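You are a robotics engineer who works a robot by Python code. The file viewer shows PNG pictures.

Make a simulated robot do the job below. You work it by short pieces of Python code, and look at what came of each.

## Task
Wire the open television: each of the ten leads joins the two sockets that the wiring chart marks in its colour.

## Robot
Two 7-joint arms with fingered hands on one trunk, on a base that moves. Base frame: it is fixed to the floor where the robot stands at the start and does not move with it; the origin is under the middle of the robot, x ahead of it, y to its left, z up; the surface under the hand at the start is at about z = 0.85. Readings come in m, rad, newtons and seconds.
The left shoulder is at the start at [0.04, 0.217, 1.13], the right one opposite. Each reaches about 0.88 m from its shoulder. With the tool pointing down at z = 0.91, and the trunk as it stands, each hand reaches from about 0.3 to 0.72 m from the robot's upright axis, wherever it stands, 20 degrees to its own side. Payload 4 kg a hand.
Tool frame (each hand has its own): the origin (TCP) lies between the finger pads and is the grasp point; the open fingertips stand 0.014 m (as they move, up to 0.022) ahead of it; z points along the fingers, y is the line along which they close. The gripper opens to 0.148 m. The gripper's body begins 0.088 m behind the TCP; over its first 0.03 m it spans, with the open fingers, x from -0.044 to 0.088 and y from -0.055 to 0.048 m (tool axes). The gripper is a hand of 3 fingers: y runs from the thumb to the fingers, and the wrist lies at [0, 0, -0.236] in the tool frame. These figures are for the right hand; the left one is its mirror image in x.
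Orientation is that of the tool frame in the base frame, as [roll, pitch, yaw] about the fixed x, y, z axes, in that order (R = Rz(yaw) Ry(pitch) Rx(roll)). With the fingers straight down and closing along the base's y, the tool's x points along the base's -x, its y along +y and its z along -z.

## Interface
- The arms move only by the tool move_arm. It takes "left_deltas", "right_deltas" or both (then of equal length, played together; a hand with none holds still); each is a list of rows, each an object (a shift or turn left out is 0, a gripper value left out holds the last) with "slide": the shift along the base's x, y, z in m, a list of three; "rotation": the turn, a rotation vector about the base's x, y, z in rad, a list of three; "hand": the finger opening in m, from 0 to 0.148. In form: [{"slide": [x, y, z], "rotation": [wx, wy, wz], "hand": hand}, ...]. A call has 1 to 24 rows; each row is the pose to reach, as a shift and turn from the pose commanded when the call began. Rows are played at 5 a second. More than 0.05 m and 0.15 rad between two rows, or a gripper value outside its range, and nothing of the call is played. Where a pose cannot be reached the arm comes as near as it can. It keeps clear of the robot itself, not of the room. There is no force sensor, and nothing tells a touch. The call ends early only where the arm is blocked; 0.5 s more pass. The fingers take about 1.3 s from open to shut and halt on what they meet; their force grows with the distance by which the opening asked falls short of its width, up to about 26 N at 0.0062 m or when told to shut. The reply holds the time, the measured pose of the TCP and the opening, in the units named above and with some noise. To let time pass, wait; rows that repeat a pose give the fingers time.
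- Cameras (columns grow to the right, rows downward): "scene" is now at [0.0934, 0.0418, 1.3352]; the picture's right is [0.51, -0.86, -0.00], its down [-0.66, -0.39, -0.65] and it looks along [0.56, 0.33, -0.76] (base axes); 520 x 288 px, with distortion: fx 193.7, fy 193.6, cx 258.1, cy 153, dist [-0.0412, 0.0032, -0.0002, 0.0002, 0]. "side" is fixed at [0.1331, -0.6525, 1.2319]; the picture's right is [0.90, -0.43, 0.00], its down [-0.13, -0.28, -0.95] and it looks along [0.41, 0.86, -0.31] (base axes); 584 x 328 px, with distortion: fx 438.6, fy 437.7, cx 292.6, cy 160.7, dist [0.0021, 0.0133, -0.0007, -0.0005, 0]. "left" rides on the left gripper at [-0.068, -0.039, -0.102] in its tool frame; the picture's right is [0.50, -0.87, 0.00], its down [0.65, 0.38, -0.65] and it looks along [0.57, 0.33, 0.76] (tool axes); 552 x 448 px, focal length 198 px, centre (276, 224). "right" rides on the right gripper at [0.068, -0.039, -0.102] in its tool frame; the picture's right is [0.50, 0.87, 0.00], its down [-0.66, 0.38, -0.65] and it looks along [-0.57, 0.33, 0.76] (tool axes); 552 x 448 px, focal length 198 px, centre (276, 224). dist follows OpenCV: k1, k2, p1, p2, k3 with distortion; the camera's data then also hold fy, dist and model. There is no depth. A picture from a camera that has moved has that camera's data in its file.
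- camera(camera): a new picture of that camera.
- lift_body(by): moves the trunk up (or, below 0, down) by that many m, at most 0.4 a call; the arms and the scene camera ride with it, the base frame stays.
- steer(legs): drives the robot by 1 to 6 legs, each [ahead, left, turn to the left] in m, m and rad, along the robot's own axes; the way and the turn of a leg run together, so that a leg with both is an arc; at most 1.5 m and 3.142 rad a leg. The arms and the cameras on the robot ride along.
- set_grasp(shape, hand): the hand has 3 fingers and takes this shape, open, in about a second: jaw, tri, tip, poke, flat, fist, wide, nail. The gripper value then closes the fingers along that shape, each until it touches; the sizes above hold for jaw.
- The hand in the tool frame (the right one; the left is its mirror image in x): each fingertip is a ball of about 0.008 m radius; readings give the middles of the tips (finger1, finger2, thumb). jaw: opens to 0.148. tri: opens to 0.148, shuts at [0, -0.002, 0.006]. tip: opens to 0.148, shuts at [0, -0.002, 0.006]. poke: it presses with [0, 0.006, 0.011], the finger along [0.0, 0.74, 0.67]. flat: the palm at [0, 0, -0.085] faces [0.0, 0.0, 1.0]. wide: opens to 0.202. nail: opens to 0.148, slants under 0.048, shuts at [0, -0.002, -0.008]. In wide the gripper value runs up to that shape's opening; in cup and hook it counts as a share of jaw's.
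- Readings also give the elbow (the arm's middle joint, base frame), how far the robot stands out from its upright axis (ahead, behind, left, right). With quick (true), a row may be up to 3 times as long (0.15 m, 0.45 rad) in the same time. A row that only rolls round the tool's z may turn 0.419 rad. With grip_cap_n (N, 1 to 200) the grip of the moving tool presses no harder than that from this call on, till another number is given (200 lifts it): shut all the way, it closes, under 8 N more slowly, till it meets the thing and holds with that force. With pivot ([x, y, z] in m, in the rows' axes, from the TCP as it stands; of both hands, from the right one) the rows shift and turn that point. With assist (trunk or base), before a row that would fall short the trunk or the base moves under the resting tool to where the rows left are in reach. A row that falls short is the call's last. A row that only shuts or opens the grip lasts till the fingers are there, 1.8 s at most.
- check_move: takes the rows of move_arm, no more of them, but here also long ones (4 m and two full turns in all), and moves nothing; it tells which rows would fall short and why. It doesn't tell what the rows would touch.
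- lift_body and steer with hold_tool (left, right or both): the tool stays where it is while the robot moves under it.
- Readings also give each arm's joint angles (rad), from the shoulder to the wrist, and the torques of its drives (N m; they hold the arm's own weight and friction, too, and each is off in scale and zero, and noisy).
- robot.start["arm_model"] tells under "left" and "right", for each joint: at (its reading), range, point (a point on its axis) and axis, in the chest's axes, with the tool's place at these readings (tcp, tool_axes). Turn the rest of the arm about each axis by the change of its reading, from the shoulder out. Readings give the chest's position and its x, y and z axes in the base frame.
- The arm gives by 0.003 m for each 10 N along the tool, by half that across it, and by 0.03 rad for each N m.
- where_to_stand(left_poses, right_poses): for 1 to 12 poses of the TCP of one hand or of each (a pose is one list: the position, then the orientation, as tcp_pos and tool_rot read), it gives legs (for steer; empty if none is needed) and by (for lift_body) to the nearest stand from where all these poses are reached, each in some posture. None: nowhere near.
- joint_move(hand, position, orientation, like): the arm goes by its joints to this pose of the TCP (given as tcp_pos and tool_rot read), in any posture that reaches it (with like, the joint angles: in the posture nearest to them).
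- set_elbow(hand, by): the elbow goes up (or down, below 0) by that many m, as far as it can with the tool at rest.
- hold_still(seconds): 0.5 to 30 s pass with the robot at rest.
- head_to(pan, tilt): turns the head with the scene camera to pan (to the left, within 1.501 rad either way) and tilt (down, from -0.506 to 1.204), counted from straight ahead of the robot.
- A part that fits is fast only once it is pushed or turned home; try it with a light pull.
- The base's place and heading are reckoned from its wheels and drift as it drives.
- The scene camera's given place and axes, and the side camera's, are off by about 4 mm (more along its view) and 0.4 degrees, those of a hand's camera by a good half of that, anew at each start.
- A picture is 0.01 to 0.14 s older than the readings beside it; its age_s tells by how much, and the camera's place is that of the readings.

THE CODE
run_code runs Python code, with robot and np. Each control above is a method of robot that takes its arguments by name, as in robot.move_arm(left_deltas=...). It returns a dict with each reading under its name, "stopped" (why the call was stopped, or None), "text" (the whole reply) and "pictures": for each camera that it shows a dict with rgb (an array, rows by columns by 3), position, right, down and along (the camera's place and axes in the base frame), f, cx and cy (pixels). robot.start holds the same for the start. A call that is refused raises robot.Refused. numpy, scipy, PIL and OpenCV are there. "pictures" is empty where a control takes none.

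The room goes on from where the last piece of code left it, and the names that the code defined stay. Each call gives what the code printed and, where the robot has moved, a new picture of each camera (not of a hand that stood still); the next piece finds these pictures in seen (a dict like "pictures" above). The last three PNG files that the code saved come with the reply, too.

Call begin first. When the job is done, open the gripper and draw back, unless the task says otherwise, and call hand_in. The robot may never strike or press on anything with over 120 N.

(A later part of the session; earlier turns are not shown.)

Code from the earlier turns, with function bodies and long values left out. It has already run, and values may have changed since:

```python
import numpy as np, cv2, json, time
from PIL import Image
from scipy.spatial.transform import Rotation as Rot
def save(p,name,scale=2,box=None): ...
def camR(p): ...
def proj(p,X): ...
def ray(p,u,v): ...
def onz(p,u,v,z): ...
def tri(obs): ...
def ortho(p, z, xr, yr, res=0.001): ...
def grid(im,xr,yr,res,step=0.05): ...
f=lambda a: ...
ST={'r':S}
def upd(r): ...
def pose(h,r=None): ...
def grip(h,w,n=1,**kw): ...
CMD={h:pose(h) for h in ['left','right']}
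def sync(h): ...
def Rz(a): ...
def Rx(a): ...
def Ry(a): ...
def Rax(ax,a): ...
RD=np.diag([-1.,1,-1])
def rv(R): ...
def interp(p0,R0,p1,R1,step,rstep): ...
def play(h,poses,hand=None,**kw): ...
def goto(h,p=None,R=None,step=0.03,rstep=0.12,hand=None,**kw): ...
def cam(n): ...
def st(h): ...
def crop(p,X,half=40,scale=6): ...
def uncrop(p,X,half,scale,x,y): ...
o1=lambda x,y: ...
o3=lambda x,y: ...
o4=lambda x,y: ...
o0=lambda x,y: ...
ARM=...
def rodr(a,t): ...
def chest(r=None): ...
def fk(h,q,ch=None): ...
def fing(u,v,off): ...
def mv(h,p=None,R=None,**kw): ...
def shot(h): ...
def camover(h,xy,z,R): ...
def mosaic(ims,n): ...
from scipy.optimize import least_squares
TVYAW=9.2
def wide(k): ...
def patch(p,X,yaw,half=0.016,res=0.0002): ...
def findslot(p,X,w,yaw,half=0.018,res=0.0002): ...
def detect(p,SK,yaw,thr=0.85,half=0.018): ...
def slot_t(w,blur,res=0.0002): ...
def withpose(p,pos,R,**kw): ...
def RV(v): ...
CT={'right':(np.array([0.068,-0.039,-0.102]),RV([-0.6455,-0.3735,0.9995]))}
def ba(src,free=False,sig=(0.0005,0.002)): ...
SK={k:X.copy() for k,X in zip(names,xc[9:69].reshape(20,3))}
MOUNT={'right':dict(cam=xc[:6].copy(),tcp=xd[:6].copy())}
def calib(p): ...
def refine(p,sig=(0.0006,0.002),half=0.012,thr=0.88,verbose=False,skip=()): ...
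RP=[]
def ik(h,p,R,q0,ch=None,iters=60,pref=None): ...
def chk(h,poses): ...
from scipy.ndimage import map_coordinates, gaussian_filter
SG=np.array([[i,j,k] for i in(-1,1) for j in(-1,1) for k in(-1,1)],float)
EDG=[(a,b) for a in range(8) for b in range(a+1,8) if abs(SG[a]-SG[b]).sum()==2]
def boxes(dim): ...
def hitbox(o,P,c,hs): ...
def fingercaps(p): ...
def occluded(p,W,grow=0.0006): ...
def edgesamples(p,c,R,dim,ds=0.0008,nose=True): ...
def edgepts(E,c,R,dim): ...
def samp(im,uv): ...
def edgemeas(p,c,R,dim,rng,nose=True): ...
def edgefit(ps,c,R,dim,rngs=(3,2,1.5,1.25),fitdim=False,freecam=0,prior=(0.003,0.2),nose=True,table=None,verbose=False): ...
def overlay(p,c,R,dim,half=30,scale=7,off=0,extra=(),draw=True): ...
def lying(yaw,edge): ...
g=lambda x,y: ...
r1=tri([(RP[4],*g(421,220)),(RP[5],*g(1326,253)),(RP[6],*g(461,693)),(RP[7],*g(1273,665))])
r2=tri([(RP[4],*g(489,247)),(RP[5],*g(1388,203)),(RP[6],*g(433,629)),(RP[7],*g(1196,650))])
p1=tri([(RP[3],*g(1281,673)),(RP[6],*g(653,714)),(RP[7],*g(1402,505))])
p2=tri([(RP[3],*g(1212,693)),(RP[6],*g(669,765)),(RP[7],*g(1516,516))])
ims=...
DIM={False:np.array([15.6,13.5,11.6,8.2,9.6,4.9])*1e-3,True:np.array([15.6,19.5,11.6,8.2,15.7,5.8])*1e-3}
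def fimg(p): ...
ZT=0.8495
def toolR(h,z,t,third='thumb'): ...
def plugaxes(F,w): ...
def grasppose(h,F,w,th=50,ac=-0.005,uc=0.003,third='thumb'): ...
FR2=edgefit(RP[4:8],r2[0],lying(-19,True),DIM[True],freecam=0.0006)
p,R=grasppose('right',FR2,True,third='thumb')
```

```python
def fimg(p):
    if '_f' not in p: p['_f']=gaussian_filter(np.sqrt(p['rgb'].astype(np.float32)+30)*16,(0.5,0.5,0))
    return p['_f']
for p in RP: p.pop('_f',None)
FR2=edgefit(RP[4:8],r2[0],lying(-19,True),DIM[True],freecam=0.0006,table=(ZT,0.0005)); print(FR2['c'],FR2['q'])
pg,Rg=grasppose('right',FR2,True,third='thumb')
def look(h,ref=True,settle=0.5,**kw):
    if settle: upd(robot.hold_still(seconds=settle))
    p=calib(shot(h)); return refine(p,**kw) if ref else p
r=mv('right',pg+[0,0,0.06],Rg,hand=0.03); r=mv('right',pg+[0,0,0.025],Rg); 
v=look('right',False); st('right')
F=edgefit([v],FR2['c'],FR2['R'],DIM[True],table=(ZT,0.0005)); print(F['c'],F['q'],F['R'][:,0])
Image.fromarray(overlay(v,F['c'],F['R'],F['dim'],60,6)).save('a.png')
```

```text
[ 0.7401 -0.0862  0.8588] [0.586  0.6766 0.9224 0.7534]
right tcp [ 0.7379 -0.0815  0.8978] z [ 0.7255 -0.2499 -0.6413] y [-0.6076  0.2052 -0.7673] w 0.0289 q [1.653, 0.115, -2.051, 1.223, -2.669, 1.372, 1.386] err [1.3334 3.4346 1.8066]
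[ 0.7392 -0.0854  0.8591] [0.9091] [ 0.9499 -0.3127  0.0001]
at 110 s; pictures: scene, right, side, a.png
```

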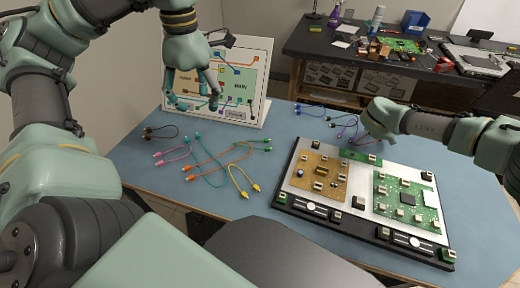

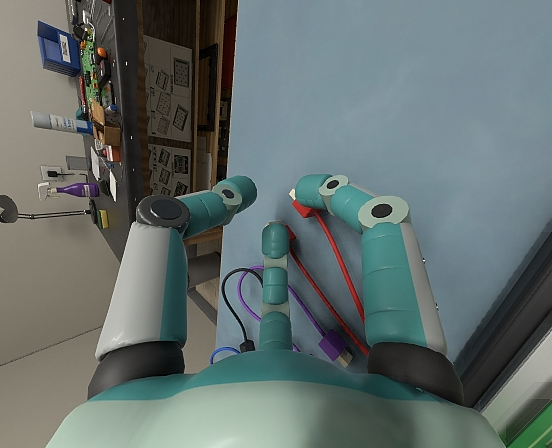

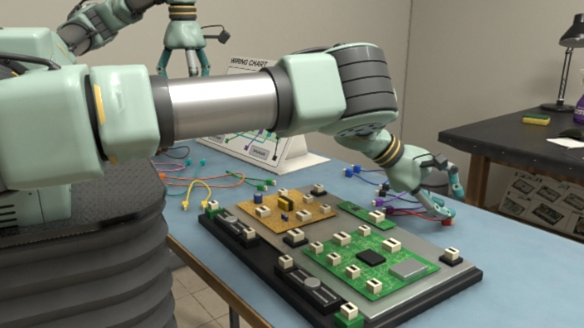

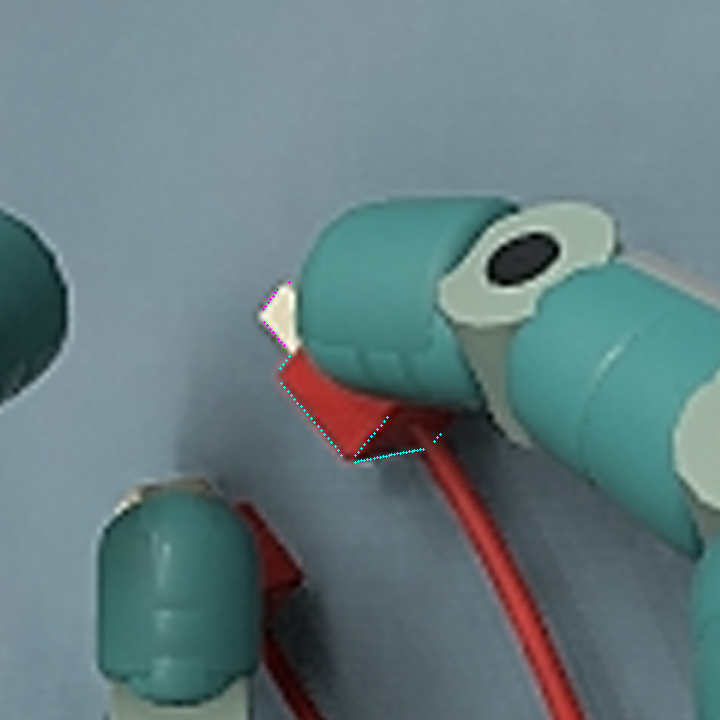

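```python
def toolfromcam(p):
    h=p['h']; m=MOUNT[h]['tcp']; R2=camR(p)@RV(m[3:]).T; Rt=R2@CT[h][1].T
    return p['position']-R2@m[:3]-Rt@CT[h][0],Rt
def nudge(h,dp=(0,0,0),dR=np.eye(3),n=1,hold=1,**kw):
    p0,R0=CMD[h]; ps=interp(p0,R0,p0+np.array(dp),dR@R0,max(1e-6,np.linalg.norm(dp))/n*1.0001 if np.linalg.norm(dp)/n<0.04 else 0.04,0.12)
    return play(h,ps+[ps[-1]]*hold,**kw)
def fine(h,p,R,tol=0.0008,it=3,ref=False,verbose=True):
    for i in range(it+1):
        v=look(h,ref,settle=0); pt,Rt=toolfromcam(v); e=p-pt; er=rv(R@Rt.T)
        if verbose: print('  fine',np.round(e*1000,1),np.round(np.degrees(er),1))
        if (np.linalg.norm(e)<tol and np.linalg.norm(er)<0.015) or i==it: return v
        sync(h); nudge(h,e,RV(er) if np.linalg.norm(er)>0.008 else np.eye(3))
pg,Rg=grasppose('right',F,True,third='thumb')
v=fine('right',pg+[0,0,0.018],Rg)
r=nudge('right',[0,0,-0.018],n=3)
v=fine('right',pg,Rg); st('right')
F2=edgefit([v],F['c'],F['R'],DIM[True],table=(ZT,0.0005)); print(F2['c'],F2['q'],F2['R'][:,0])
Image.fromarray(overlay(v,F2['c'],F2['R'],F['dim'],50,7)).save('a.png')
```

```text
fine [-2.9 -2.5 -8.4] [0.1 0.1 0.6]
  fine [-0.3  1.5 -0.1] [ 0.2 -0.   0.1]
  fine [ 0.7 -0.2  0.9] [0.2 0.  0.1]
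  fine [-1.3 -0.2  0.2] [ 0.2 -0.1  0.1]
  fine [-1.2 -0.3  0. ] [0.1 0.  0.1]
  fine [-1.1  0.9  0.1] [ 0.1 -0.   0.1]
  fine [ 1.2  0.3 -0.5] [ 0.1 -0.   0.1]
  fine [ 1.1 -0.1 -0.4] [ 0.1 -0.   0.1]
right tcp [ 0.7345 -0.0836  0.8716] z [ 0.726  -0.2443 -0.6428] y [-0.6109  0.2    -0.766 ] w 0.029 q [1.606, 0.119, -2.061, 1.223, -2.712, 1.354, 1.422] err [-1.0732  0.0617  0.3567]
[ 0.7402 -0.0856  0.8588] [0.8373] [ 0.9465 -0.3227  0.0013]
at 115 s; pictures: scene, right, side, a.png
```

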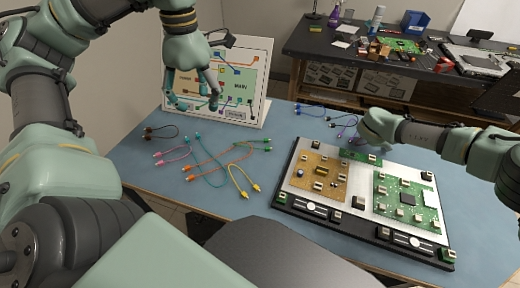

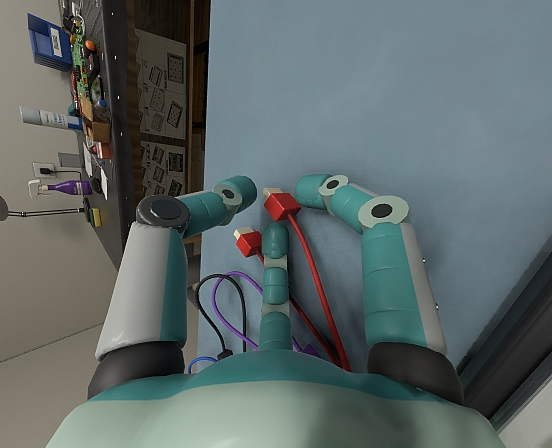

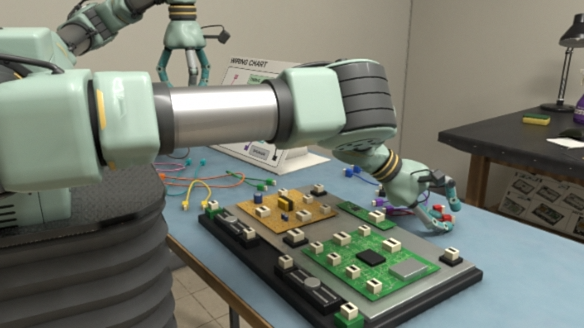

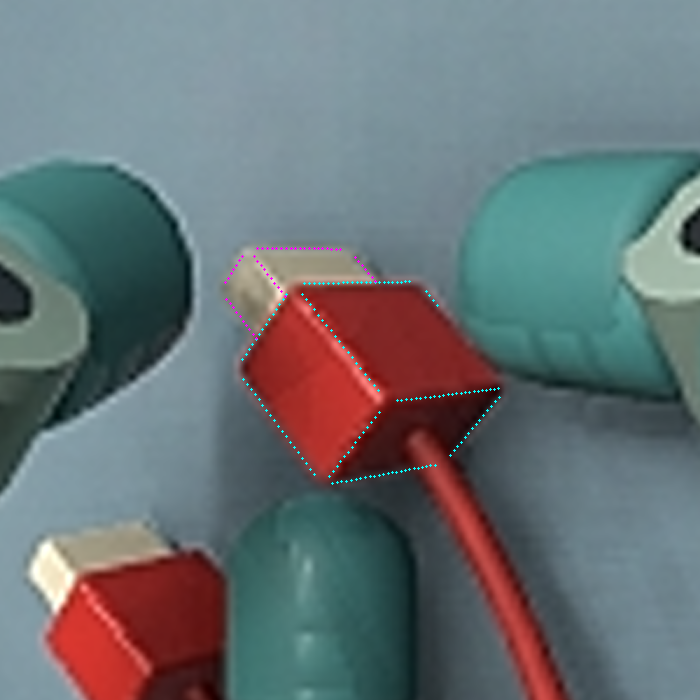

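```python
def inhand(v,F):
    pt,Rt=toolfromcam(v); return Rt.T@(F['c']-pt),Rt.T@F['R']
def track(v,ch,w,**kw):
    pt,Rt=toolfromcam(v); return edgefit([v],pt+Rt@ch[0],Rt@ch[1],DIM[w],**kw)
IH=inhand(v,F2); print(IH[0]*1000,IH[1][:,0]); ims=[]
for w in [0.019,0.012,0.0]:
    r=grip('right',w); v=look('right',False); F3=track(v,IH,True); IH=inhand(v,F3)
    print(w,r['right_width'],(v['tips']*1000).tolist(),IH[0]*1000,IH[1][:,0],F3['q'])
    ims.append(overlay(v,F3['c'],F3['R'],F3['dim'],40,6))
Image.fromarray(mosaic(ims,3)).save('a.png')
```

```text
[-0.4413  6.0801 12.7949] [ 0.0089 -0.6437  0.7652]
0.019 0.0178 [[14.6, 8.5, 5.8999999999999995], [-15.0, 7.6, 5.8999999999999995], [-0.3, -18.1, 5.7]] [-1.4614  5.9775 12.7089] [ 0.002  -0.6422  0.7665] [0.8526]
0.012 0.0171 [[11.4, 4.1000000000000005, 3.8], [-10.9, 4.6, 3.8], [0.5, -9.0, 2.2]] [-1.6519  6.9514 12.0068] [-0.044  -0.655   0.7543] [0.5]
0.0 0.017 [[9.4, 5.3, 2.5], [-11.5, 5.4, 3.1], [0.0, -8.1, 2.1]] [-2.4678  8.3567 13.1113] [-0.1559 -0.6293  0.7613] [0.3889]
at 120 s; pictures: scene, right, side, a.png
```

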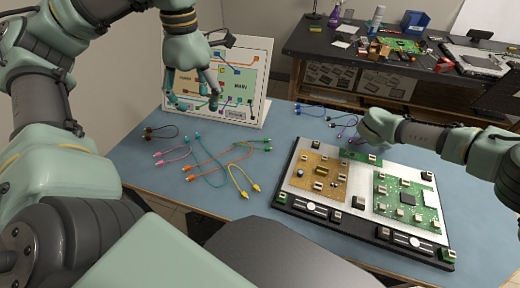

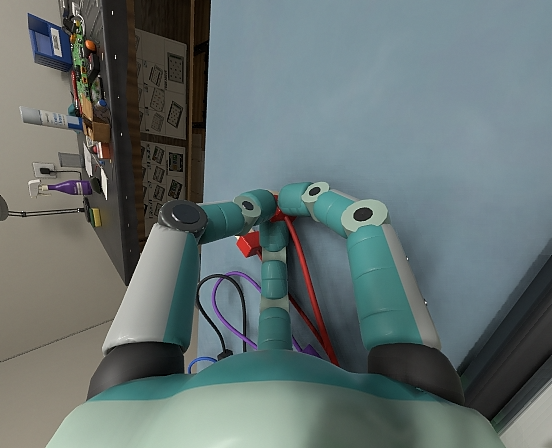

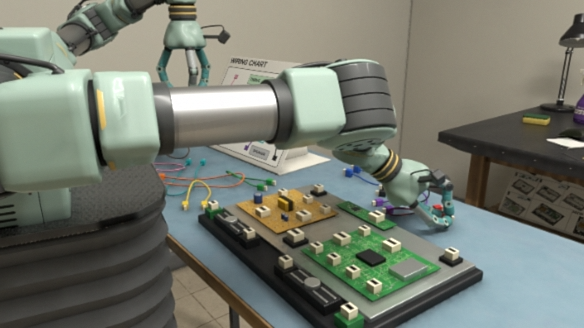

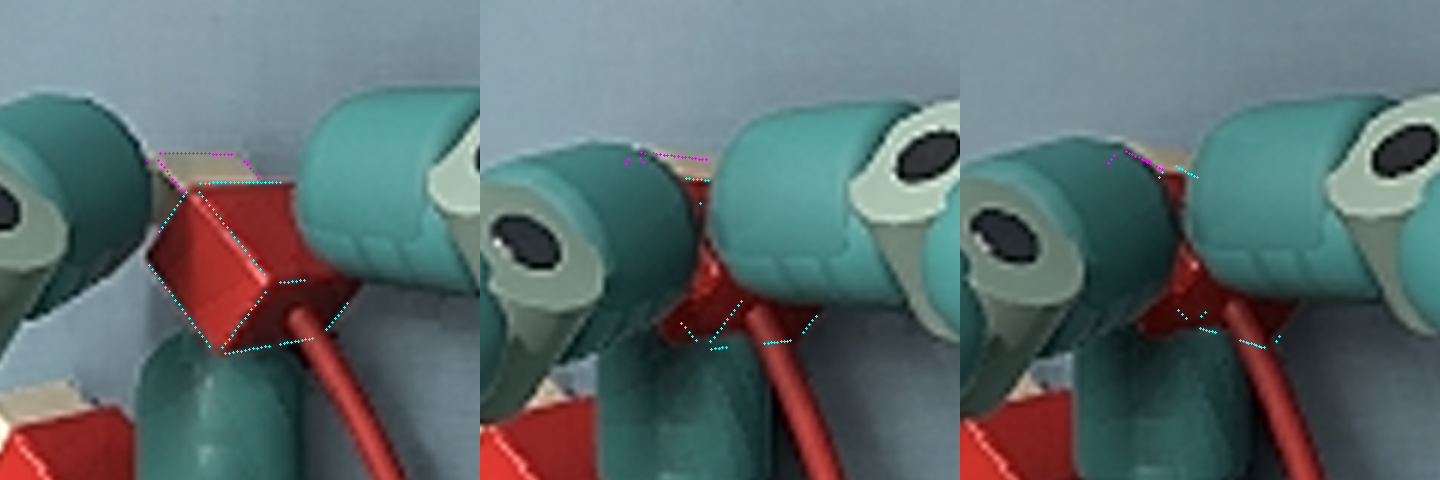

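```python
sync('right'); r=nudge('right',[0,0,0.05],n=5); v=look('right',False); print(r['right_width'],(v['tips']*1000).tolist())
s=cam('side'); pt,Rt=pose('right')
Image.fromarray(np.hstack([crop(v,pt,40,7),crop(s,pt,40,7)])).save('a.png')
```

```text
0.0165 [[9.4, 5.3, 2.5], [-11.5, 5.4, 3.1], [0.0, -8.1, 2.1]]
at 122 s; pictures: scene, right, side, a.png
```

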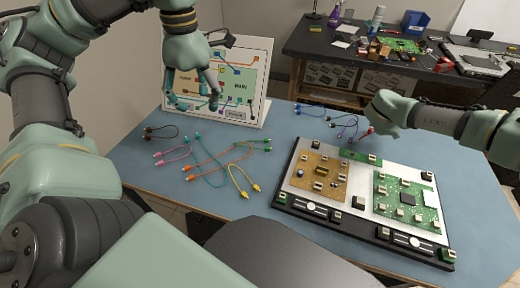

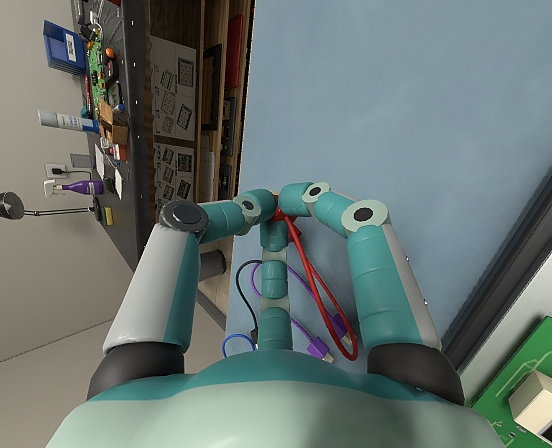

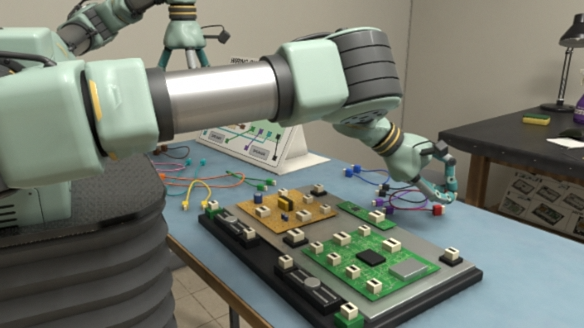

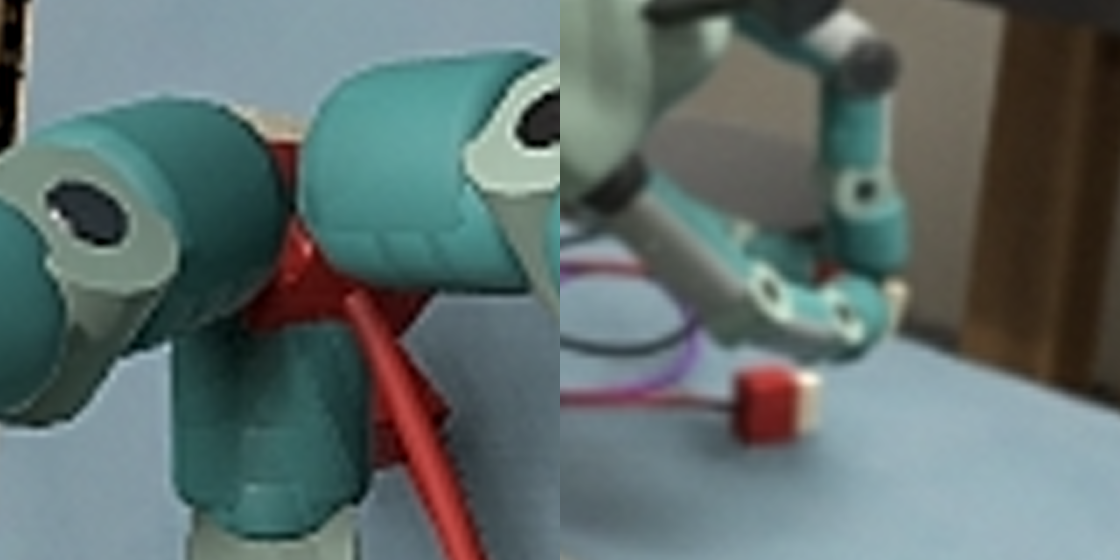

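```python
Mx=np.diag([-1.,1,1]); Rr=CT['right'][1]
CT['left']=(Mx@CT['right'][0],np.stack([-Mx@Rr[:,0],Mx@Rr[:,1],Mx@Rr[:,2]],1)); MOUNT['left']=dict(cam=np.zeros(6),tcp=np.zeros(6))
p,R=pose('right')
r=mv('right',[0.70,-0.10,1.0],R,step=0.015)
s1=cam('side')
s_ax=R[:,0]
R2=Rz(-19)@Ry(45)@Rz(19)@R
print(R2[:,2]); print(chk('right',[([0.60,-0.10,1.10],R2)]))
r=mv('right',[0.60,-0.10,1.10],R2,step=0.015,rstep=0.08); v=look('right',False); st('right')
s=cam('side')
save(np.hstack([s1['rgb'][40:260,330:520],s['rgb'][40:260,330:520]]),'a.png',4)
```

```text
[ 0.0841 -0.0232 -0.9962]
every row is in reach
right fingertips at the last pose, as now bent (base frame): [[0.591, -0.107, 1.098], [0.598, -0.087, 1.098], [0.607, -0.102, 1.099]]
right tcp [ 0.5988 -0.0984  1.1029] z [ 0.0779 -0.0177 -0.9968] y [-0.945   0.3172 -0.0795] w 0.0152 q [2.059, 0.239, -1.859, 1.082, -1.796, 1.97, 0.469] err [-1.2  1.6  2.9]
at 128 s; pictures: scene, right, side, a.png
```

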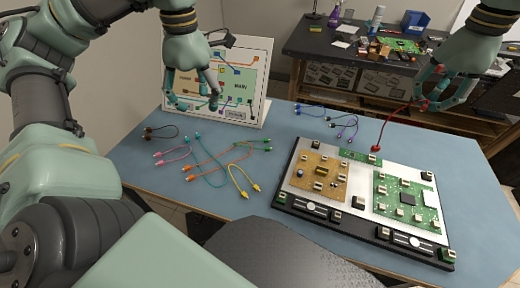

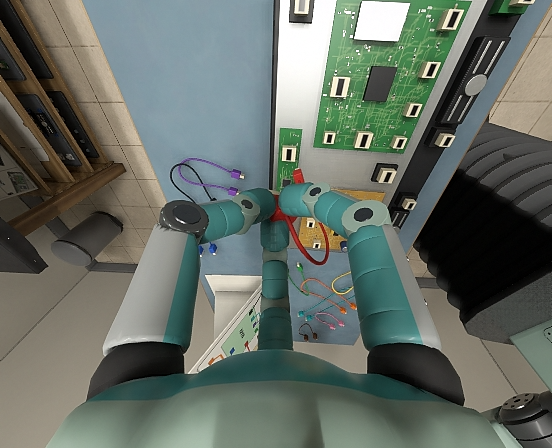

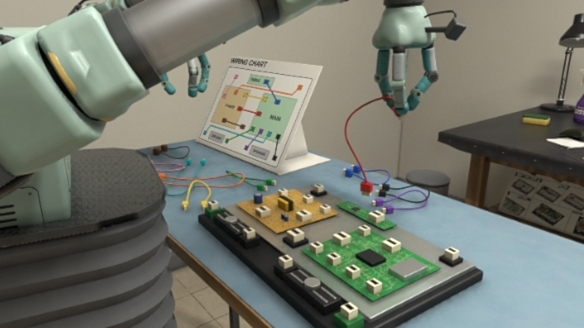

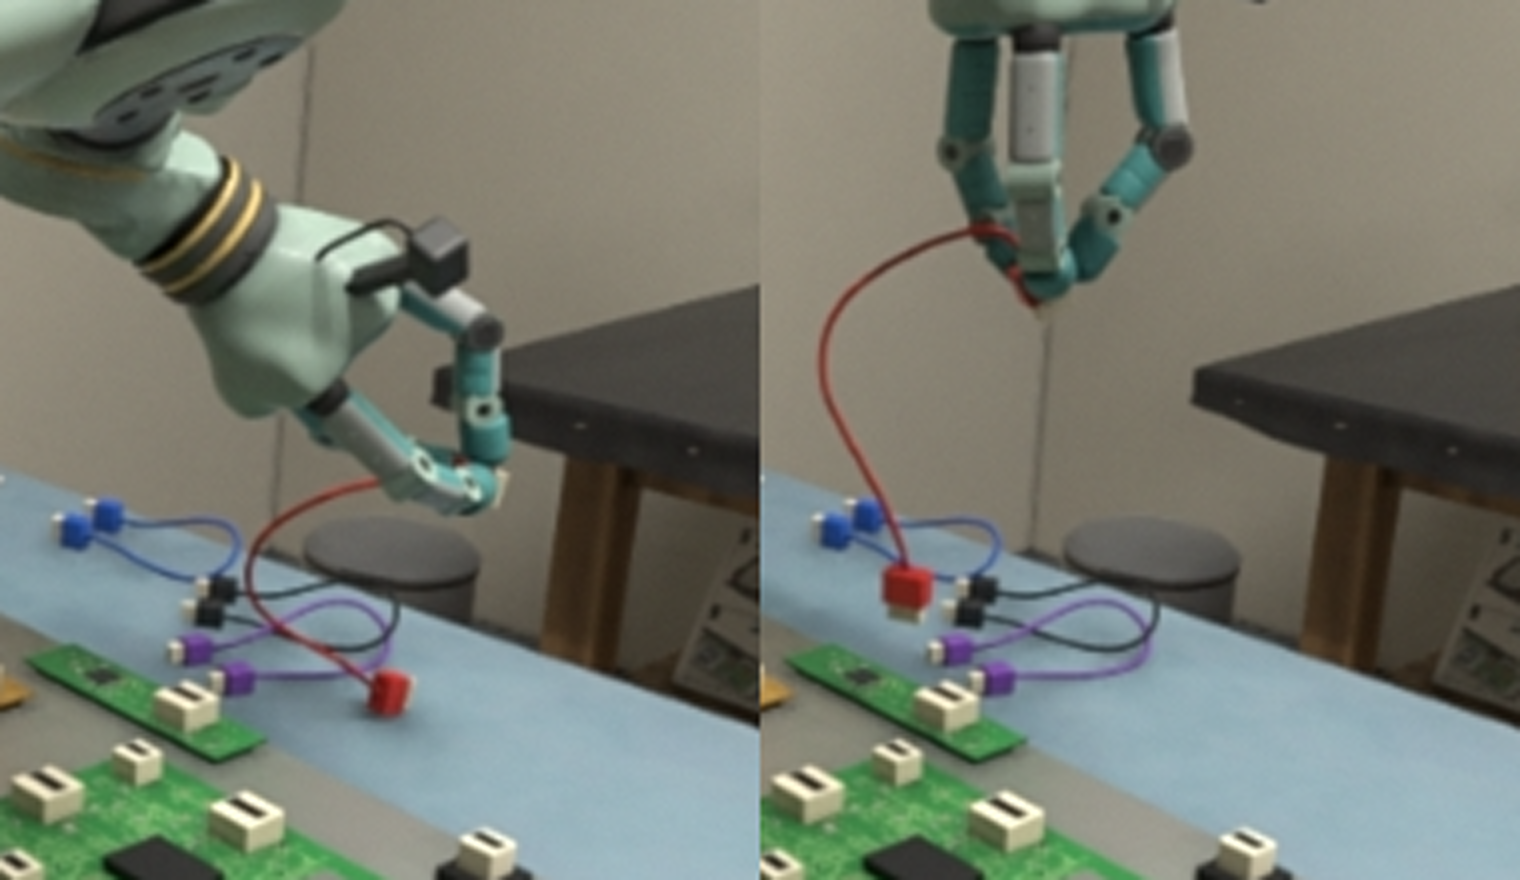

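```python
def tipsfor(h,w):
    r=0.0055+w*0.53; sg=1 if h=='right' else -1
    return np.array([[sg*0.866*r,0.5*r,0.005],[-sg*0.866*r,0.5*r,0.005],[0,-r,0.005]])
_HS={}
def handspheres(h,w):
    key=(h,round(w,3))
    if key not in _HS:
        sg=1 if h=='right' else -1; out=[]
        for a,b,r in fingercaps(dict(tips=tipsfor(h,w),tcp=np.zeros(3),Rt=np.eye(3))):
            for s in np.linspace(0,1,4): out.append(np.r_[a+(b-a)*s,r])
        out+=[[0,0,-0.118,0.046],[0,0,-0.16,0.04],[0,0,-0.195,0.04],[0,0,-0.236,0.05],[sg*0.074,-0.043,-0.112,0.02],[sg*0.05,-0.03,-0.125,0.012]]
        for e in tipsfor(h,0.1): e=e*[1,1,0]/np.linalg.norm(e[:2]); out.append(np.r_[e*0.036+[0,0,-0.108],0.02])
        _HS[key]=np.array(out)
    return _HS[key]
def spheres(h,p,R,w,q=None):
    H=handspheres(h,w); Sx=np.c_[H[:,:3]@R.T+p,H[:,3]]
    if q is not None:
        pts=fk(h,q)[2]; arm=[np.r_[pts[3]+(pts[5]-pts[3])*s,0.058] for s in np.linspace(0,1,6)]+[np.r_[pts[1]+(pts[3]-pts[1])*s,0.062] for s in (0.5,0.75)]
        Sx=np.vstack([Sx,arm])
    return Sx
OBST=[]  # extra spheres
def tvc(X): return np.atleast_2d(X)[:,:3]@Rz(TVYAW)
def envclear(Sx,top=0.897):
    T=tvc(Sx); o=tvc(SK['yellowA'])[0]-np.array([0.5122,-0.0802,0.896]); T=T-o
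    def box(lo,hi): return np.linalg.norm(np.maximum(np.maximum(np.array(lo)-T,T-np.array(hi)),0),axis=1)-Sx[:,3]
    d=np.minimum(box([0.26,-0.55,0],[0.83,0.68,0.85]),box([0.325,-0.353,0],[0.595,0.077,top]))
    for lo,hi in [([0.59,0.24,0],[0.76,0.64,0.92]),([0.61,0.24,0],[0.76,0.64,1.0]),([0.64,0.24,0],[0.76,0.64,1.11])]: d=np.minimum(d,box(lo,hi))
    for s in OBST: d=np.minimum(d,np.linalg.norm(Sx[:,:3]-s[:3],axis=1)-Sx[:,3]-s[3])
    return d
def gap(A,B): return (np.linalg.norm(A[:,None,:3]-B[None,:,:3],axis=2)-A[:,None,3]-B[None,:,3]).min()
def other(h): return 'left' if h=='right' else 'right'
def Q(h): return np.array(ST['r'][h+'_joint angles'])
def cursph(h): return spheres(h,*pose(h),ST['r'][h+'_width'],Q(h))
def pixdir(u,v): d=np.array([(u-275.5)/198.4,(v-223.5)/198.4,1]); return d/np.linalg.norm(d)
def viewpose(h,T,az,el,dist,uv,roll):
    b=Rz(az)@np.array([np.cos(np.radians(el)),0,np.sin(np.radians(el))]); C=T+b*dist; d=-b
    dt=CT[h][1]@pixdir(*uv)
    def frame(d,up): x=up-d*(d@up); x/=np.linalg.norm(x); return np.stack([d,x,np.cross(d,x)],1)
    R=Rax(d,roll)@frame(d,np.array([0,0,1.]))@frame(dt,-CT[h][1][:,1]).T
    return C-R@CT[h][0],R
def losclear(C,T,Sx,stop=0.004):
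    d=T-C; L=np.linalg.norm(d); d=d/L; s=np.clip((Sx[:,:3]-C)@d,0,L-stop); return (np.linalg.norm(Sx[:,:3]-C-s[:,None]*d,axis=1)-Sx[:,3]).min()
def planview(h,T,azs,els,dists,oth=None,w=0.0,n=1500,seed=0,margin=0.02,top=0.915,keep=5,rolls=(-180,180),wq=0.02,los=0.003):
    rng=np.random.default_rng(seed); oth=[cursph(other(h))] if oth is None else oth; O=np.vstack(oth); cands=[]; q0=Q(h); sh=fk(h,q0)[2][1]; p0,R0=pose(h)
    for i in range(n):
        az,el,dist=rng.uniform(*azs),rng.uniform(*els),rng.uniform(*dists); uv=(rng.uniform(70,480),rng.uniform(45,150)); roll=rng.uniform(*rolls)
        p,R=viewpose(h,T,az,el,dist,uv,roll); wd=np.linalg.norm(p-0.236*R[:,2]-sh)
        if not 0.29<wd<0.635: continue
        Sx=spheres(h,p,R,w)
        if envclear(Sx,top).min()<margin*0.6 or gap(Sx,O)<margin: continue
        if losclear(p+R@CT[h][0],T,oth[0])<los: continue
        cands.append((dist*pixdir(*uv)[2]+0.01*np.linalg.norm(rv(R@R0.T)),p,R,(az,el,dist,uv,roll)))
    cands.sort(key=lambda c:c[0]); out=[]
    for c in cands[:80]:
        q,e=ik(h,c[1],c[2],q0)
        if e>1e-3: continue
        a=ARM[h]; lim=np.minimum(q-a['lo'],a['hi']-q).min()
        Sx=spheres(h,c[1],c[2],w,q)
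        if lim<0.08 or envclear(Sx,top).min()<margin*0.6 or gap(Sx,O)<margin: continue
        out.append((c[0]+wq*np.abs(q-q0).max(),c[1],c[2],q,c[3]))
    out.sort(key=lambda c:c[0]); return out[:keep]
def pathcheck(h,way,w,top=0.915,oth=None,verbose=True):
    p0,R0=pose(h); q=Q(h); O=cursph(other(h)) if oth is None else oth; res=[9,9,0]
    for p1,R1 in way:
        for p,R in interp(p0,R0,np.array(p1),R1,0.03,0.15):
            q,e=ik(h,p,R,q); Sx=spheres(h,p,R,w,q); res=[min(res[0],envclear(Sx,top).min()),min(res[1],gap(Sx,O)),max(res[2],e)]
        p0,R0=np.array(p1),R1
    if verbose: print('path env %.3f other %.3f ikerr %.4f'%tuple(res),q)
    return res
pt,Rt=pose('right'); T=pt+Rt@np.array([0,0.003,0.012])
t0=time.time(); V=planview('left',T,(40,110),(-25,10),(0.1,0.2),margin=0.03); print(time.time()-t0)
for c in V: print(c[0],c[1],c[2][:,2],c[3],np.round(c[4][:3],2),np.round(c[4][3]),round(c[4][4])); pathcheck('left',[(c[1],c[2])],0.0)
```

```text
0.5601754188537598
0.14803489192583336 [ 0.592  -0.0655  1.0005] [-0.255  -0.9586 -0.1269] [ 1.2177  0.1907 -1.0022  0.7744 -1.2371  1.6542 -1.9087] [ 50.74 -17.1    0.15] [419. 113.] -81
path env 0.033 other 0.051 ikerr 0.0002 [ 1.2145  0.1898 -0.9922  0.7766 -1.2475  1.6563 -1.9056]
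0.15551339943434953 [ 0.573  -0.0562  1.0108] [-0.1798 -0.9834 -0.0239] [ 1.083   0.3005 -0.9095  1.0788 -1.1533  1.4211 -1.5712] [ 62.05 -20.37   0.15] [388. 105.] -86
path env 0.032 other 0.056 ikerr 0.0001 [ 1.0814  0.2989 -0.9048  1.0782 -1.159   1.4239 -1.5703]
0.17906792033624366 [ 0.6603 -0.0423  1.1384] [ 0.1363 -0.9284  0.3456] [ 1.0887  0.2149 -0.6718  1.0363 -0.9291  1.071   0.1811] [ 61.64 -22.69   0.16] [140. 124.] -136
path env -0.020 other 0.039 ikerr 0.0000 [ 1.0835  0.2076 -0.6522  1.0356 -0.9555  1.0795  0.1895]
0.209589844396783 [ 0.5943 -0.0289  1.0139] [-0.1939 -0.9685  0.1565] [ 1.0997  0.2488 -0.9178  0.802  -1.0212  1.6458 -1.8038] [ 59.32 -22.16   0.2 ] [346. 125.] -81
path env -0.010 other 0.076 ikerr 0.0002 [ 1.0988  0.249  -0.9161  0.8036 -1.0223  1.6448 -1.8022]
at 128 s; pictures: none, as the robot has not moved
```

```python
grip('left',0.0)
c=V[1]; print(chk('left',[([0.45,0.2,1.08],RV(rv(c[2]@RD.T)*0.5)@RD),(c[1]+[0,0.02,0.02],c[2])]))
r=mv('left',[0.45,0.2,1.08],RV(rv(c[2]@RD.T)*0.5)@RD); r=mv('left',c[1]+[0,0.02,0.02],c[2]); st('left'); st('right')
def hands(): return [(np.array(ST['r'][h+'_fingertips']),*pose(h)) for h in ('left','right')]
def shot(h):
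    p=dict(cam(h)); p['tcp'],p['Rt']=pose(h); p['h']=h; p['tips']=np.array(ST['r'][h+'_fingertips']); p['q']=ST['r'][h+'_joint angles']; p['hands']=hands(); return p
vl=look('left',False); vr=look('right',False,settle=0)
pt,Rt=pose('right'); T=pt+Rt@np.array([0,0.003,0.012]); print(vr['tips']*1000)
Image.fromarray(np.hstack([crop(vl,T,45,8),crop(vr,T,45,8)])).save('a.png')
```

```text
every row is in reach
left fingertips at the last pose, as now bent (base frame): [[0.575, -0.043, 1.025], [0.566, -0.041, 1.028], [0.572, -0.043, 1.035]]
left tcp [ 0.5731 -0.0383  1.0278] z [-0.1799 -0.9834 -0.0246] y [-0.2037  0.0617 -0.9771] w 0.0 q [1.114, 0.349, -0.923, 1.114, -1.117, 1.428, -1.552] err [ 0.1378 -2.0815 -2.9992]
right tcp [ 0.5986 -0.1006  1.1015] z [ 0.0779 -0.0177 -0.9968] y [-0.945   0.3172 -0.0795] w 0.0149 q [2.061, 0.241, -1.857, 1.089, -1.798, 1.97, 0.475] err [-1.4 -0.6  1.5]
[[  9.4   5.3   2.5]
 [-10.5   5.9   3.2]
 [  0.3  -8.3   3.5]]
at 137 s; pictures: scene, left, side, a.png
```

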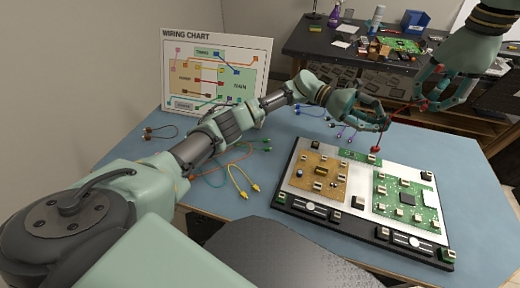

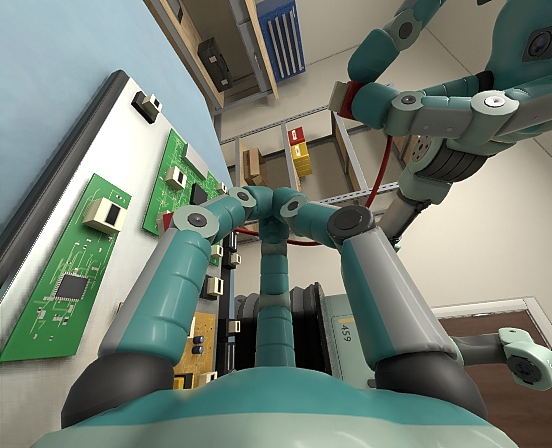

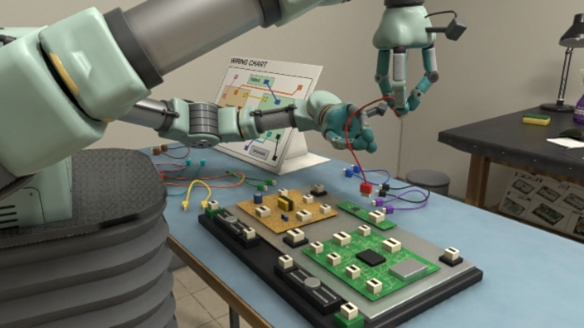

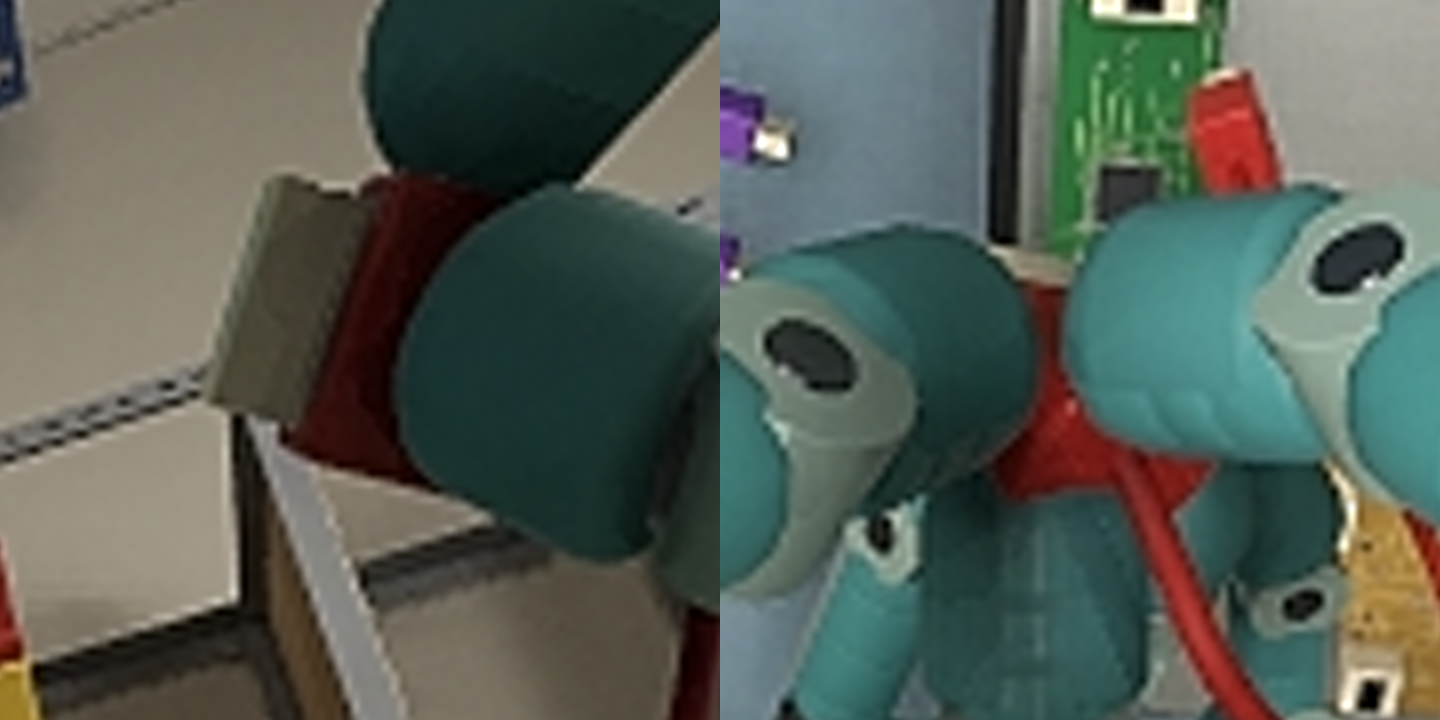

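```python
vl=refine(vl,sig=(0.002,0.005),verbose=True,half=0.016); vr=refine(vr,verbose=True)
def multifit(ps,c,R,w,n=12,sp=0.002,sa=0.12,seed=0,**kw):
    rng=np.random.default_rng(seed); best=None
    for i in range(n):
        cc=c+(rng.normal(size=3)*sp if i else 0); RR=RV(rng.normal(size=3)*sa*(i>0))@R
        try: F=edgefit(ps,cc,RR,DIM[w],rngs=(4,3,2,1.5),**kw)
        except Exception as e: continue
        sc=(F['q']*np.array(F['n'])).sum()-0.4*((1-F['q'])*np.array(F['n'])).sum()
        if best is None or sc>best[0]: best=(sc,F)
    return edgefit(ps,best[1]['c'],best[1]['R'],DIM[w],rngs=(1.5,1.25),**kw)
pt,Rt=toolfromcam(vr); IH0=(np.array([-0.0005,0.005,0.0105]),np.array([[0,-0.643,0.766],[0,-0.766,-0.643],[1,0,0]]).T)
t0=time.time(); F=multifit([vl,vr],pt+Rt@IH0[0],Rt@IH0[1],True,freecam=0.0007); print(time.time()-t0,F['q'],F['sd'],F['offs']*1000)
IH=inhand(vr,F); print(IH[0]*1000,IH[1])
print('tips in plug frame',((pt+vr['tips']@Rt.T)-F['c'])@F['R']*1000)
Image.fromarray(np.hstack([overlay(p,F['c'],F['R'],F['dim'],35,9,o) for p,o in zip([vl,vr],F['offs'])])).save('a.png')
```

```text
refine n 5 of 5 corr [-3.1 -2.4 -1.3 -1.2  0.7  1.8] e [0.01 0.01 0.04 0.08 0.04]
refine n 12 of 12 corr [ 0.5  0.7  0.3  0.6 -0.7  1. ] e [0.18 0.05 0.05 0.17 0.06 0.09 0.08 0.1  0.16 0.14 0.04 0.05]
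6.694125413894653 [0.7436 0.5652] [0.5096 0.704  0.623  0.8562 0.5455 1.2354] [[-0.1953 -0.2532 -0.2659]
 [ 0.1938  0.2592  0.2591]]
[-0.146   5.093   9.8455] [[-0.0696 -0.0307  0.9972]
 [-0.4211 -0.9053 -0.057 ]
 [ 0.9044 -0.4238  0.0501]]
tips in plug frame [[ -7.3955   2.633    9.1404]
 [ -5.6302   2.4048 -10.7029]
 [ -0.1304  14.8008   0.8916]]
at 137 s; pictures: a.png
```

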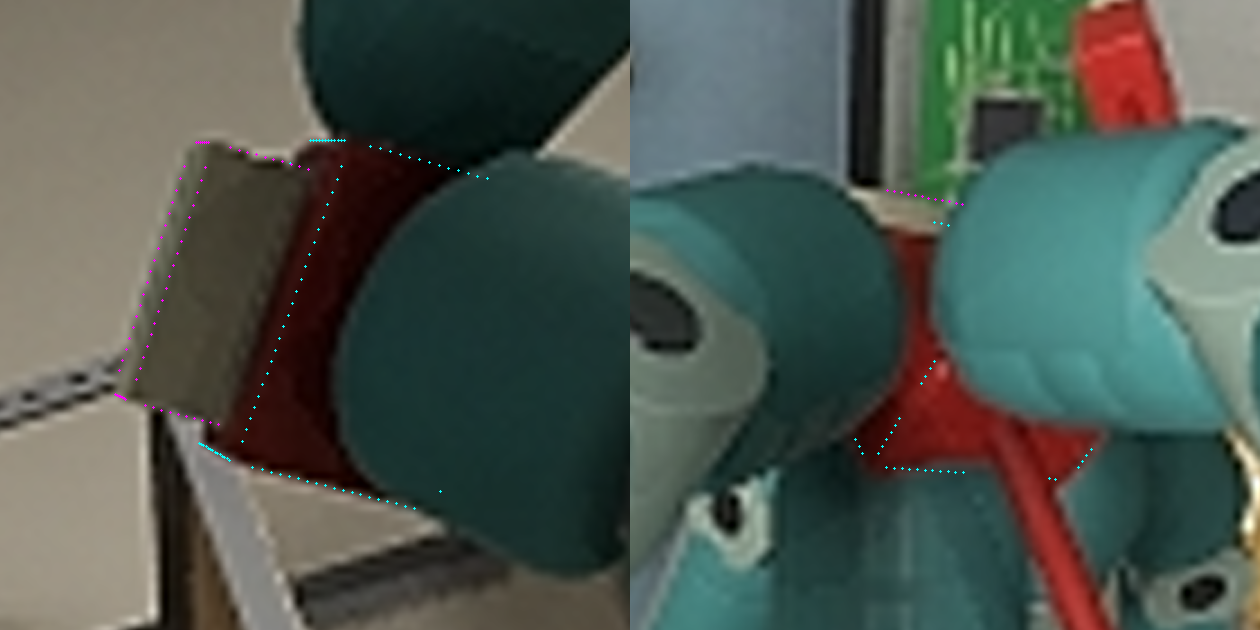

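```python
COL=dict(red=(200,40,38),yellow=(215,180,40),orange=(215,110,35),green=(35,130,55),teal=(25,165,165),blue=(35,80,190),purple=(115,50,165),pink=(225,120,175),brown=(105,60,32),black=(30,30,32))
def pmap(p,col):
    key='_p'+col
    if key in p: return p[key]
    im=p['rgb'].astype(np.float32); n=np.linalg.norm(im,axis=2)+1e-3; d=im/n[...,None]
    def ang(c): c=np.array(c,float); return np.degrees(np.arccos(np.clip(d@(c/np.linalg.norm(c)),-1,1)))
    sg=lambda x:1/(1+np.exp(np.clip(x,-30,30)))
    if col=='black': Pb=sg((n-105)/10)*sg((ang((1,1,1.05))-12)/2)
    elif col=='nose': Pb=sg((ang((215,200,170))-5)/1.2)*sg((70-n)/15)
    else:
        c=np.array(COL[col],float); g=np.degrees(np.arccos(c.sum()/np.linalg.norm(c)/3**0.5)); thr={'pink':7,'teal':8,'brown':9,'orange':9,'yellow':9}.get(col,g*0.45)
        sat=np.array(COL[col],float); sat=sat-0.6*sat.min()*(1 if col!='pink' else 0.35)
        Pb=sg((np.minimum(ang(c),ang(sat))-thr)/1.5)*sg((18-n)/5)
    p[key]=gaussian_filter(Pb.astype(np.float32),0.5); return p[key]
def fmask(p):
    if '_m' in p: return p['_m']
    m=np.zeros(p['rgb'].shape[:2],np.uint8); e=np.linspace(0,2*np.pi,12,endpoint=False)
    for a,b,r in fingercaps(p)+list(p.get('occ',[])):
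        pts=[]
        for c in (a,b):
            d=c-p['position']; L=np.linalg.norm(d); d/=L; x=np.cross(d,p['down']); x/=np.linalg.norm(x); y=np.cross(d,x)
            pts.append(proj(p,c+r*0.95*(np.cos(e)[:,None]*x+np.sin(e)[:,None]*y)))
        pts=np.vstack(pts)
        if (pts<-9e3).any() or abs(pts).max()>3000: continue
        cv2.fillConvexPoly(m,cv2.convexHull(np.round(pts).astype(np.int32)),1)
    p['_m']=m; return m
def modelpts(w):
    d=DIM[w]; g=np.array([[i,j,k] for i in(-1,0,1) for j in(-1,0,1) for k in(-1,0,1)],float)
    B=g*(d[:3]/2-0.0006); N=g*(d[3:]/2-0.0007)+[d[0]/2+d[3]/2+0.0003,0,0]; N=N[g[:,0]>=0]
    C=np.array([[-d[0]/2-x,0,0] for x in (0.002,0.004,0.006)])
    O=g[abs(g).sum(1)>=2]*(d[:3]/2+0.0015)
    return B,N,C,O
def cem(ps,col,c,R,sp=0.004,sa=0.4,n=1500,it=9,seed=0,table=None,rollfree=False):
    w=wide(col); B,N,C,O=modelpts(w); P=np.vstack([B,N,C,O]); ix=np.cumsum([len(B),len(N),len(C)]); rng=np.random.default_rng(seed)
    maps=[]
    for p in ps:
        m=fmask(p)>0; Pb=pmap(p,col); Pn=pmap(p,'nose')
        if col=='teal': Pb=np.where(m,0.5,Pb)
        maps.append((np.where(m,np.maximum(Pb,0.6),Pb),np.where(m,np.maximum(Pn,0.45),np.maximum(Pn,0.45*Pb)),np.where(m,np.maximum(Pb,0.4),Pb)))
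    def score(cs,Rs):
        W=cs[:,None]+np.einsum('nij,kj->nki',Rs,P); s=0
        for p,(mb,mn,mo) in zip(ps,maps):
            uv=proj(p,W.reshape(-1,3)).astype(np.float32).reshape(len(cs),-1,2); rm=lambda m,a,b:cv2.remap(m,uv[:,a:b,0].copy(),uv[:,a:b,1].copy(),cv2.INTER_LINEAR,borderValue=0.3).mean(1)
            s=s+rm(mb,0,ix[0])+0.6*rm(mn,ix[0],ix[1])+0.15*rm(mb,ix[1],ix[2])-0.45*rm(mo,ix[2],None)
        return s/len(ps)
    cs=c+rng.normal(size=(n*2,3))*sp
    if table is None:
        Rs=Rot.from_rotvec(rng.normal(size=(n*2,3))*sa).as_matrix()@R
        if rollfree: Rs=Rs@Rot.from_rotvec(np.outer(rng.uniform(0,np.pi,n*2),[1,0,0])).as_matrix()
    else:
        ed=rng.integers(0,2,n*2); yaw=np.arctan2(R[1,0],R[0,0])+rng.normal(size=n*2)*sa
        Rs=Rot.from_euler('xz',np.c_[ed*np.pi/2,yaw]).as_matrix(); cs[:,2]=table+np.where(ed,DIM[w][1],DIM[w][2])/2
    s1=np.max(sp)*0.4; s2=min(max(sa,0.5*rollfree),0.6)*0.5
    for i in range(it):
        sc=score(cs,Rs); o=np.argsort(-sc)[:max(10,60-6*i)]; best=(cs[o[0]],Rs[o[0]],sc[o[0]]); k=rng.choice(o,n)
        dc=rng.normal(size=(n,3))*s1; dr=rng.normal(size=(n,3))*s2
        if table is not None: dc[:,2]=0; dr[:,:2]=0
        cs=np.vstack([cs[o],cs[k]+dc]); Rs=np.concatenate([Rs[o],Rot.from_rotvec(dr).as_matrix()@Rs[k]]); s1=max(s1*0.65,0.00025); s2=max(s2*0.72,0.025)
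    return best
def fixedcam(n):
    p=dict(cam(n)); p['hands']=hands(); return refine(p,sig=(0.005,0.008),half=0.018,thr=0.8,verbose=True)
r=mv('left',[0.52,0.12,1.06],CMD['left'][1]); 
vs=fixedcam('side'); vc=fixedcam('scene'); vr=look('right'); vl=look('left',False,settle=0)
X=tri([(vs,366,187),(vc,375,148)]); print(X)
t0=time.time(); c,R,s=cem([vs,vr,vl],'red',X[0],Ry(90),0.003,0.4,rollfree=True); print(time.time()-t0,c,R,s)
FB=edgefit([vs,vr,vl],c,R,DIM[True],freecam=0.002); print(FB)
Image.fromarray(np.hstack([overlay(p,FB['c'],FB['R'],FB['dim'],22,9,o) for p,o in zip([vs,vr,vl],FB['offs'])])).save('a.png')
```

```text
refine n 11 of 11 corr [ 2.  -1.5  2.8 -6.2  1.   0.9] e [0.07 0.11 0.09 0.07 0.08 0.07 0.15 0.05 0.15 0.04 0.04]
refine n 16 of 16 corr [ 2.2  0.4 -4.2 -5.  -3.6  7.8] e [0.15 0.22 0.09 0.09 0.17 0.14 0.11 0.17 0.11 0.16 0.03 0.31 0.05 0.12 0.07 0.01]
(array([ 0.5693, -0.055 ,  0.9463]), [array([ 0.1, -0.1]), array([-0. ,  0.1])])
0.7051126956939697 [ 0.568  -0.0564  0.9442] [[-0.1153  0.2098 -0.9709]
 [-0.9076 -0.4194  0.0171]
 [-0.4037  0.8832  0.2388]] 1.0242804
{'c': array([ 0.5687, -0.0551,  0.9445]), 'R': array([[ 0.0186,  0.2485, -0.9684],
       [-0.9599, -0.2666, -0.0869],
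       [-0.2798,  0.9312,  0.2336]]), 'dim': array([0.0156, 0.0195, 0.0116, 0.0082, 0.0157, 0.0058]), 'offs': array([[ 0.0005, -0.0005, -0.0007],
       [-0.0013,  0.0008,  0.0006],
       [ 0.0005, -0.0008, -0.0001]]), 'q': array([0.3805, 0.5503, 0.4298]), 'sd': array([1.1618, 1.4555, 1.3233, 1.4496, 1.02  , 1.1367]), 'n': [226, 149, 114]}
at 139 s; pictures: scene, left, side, a.png
```

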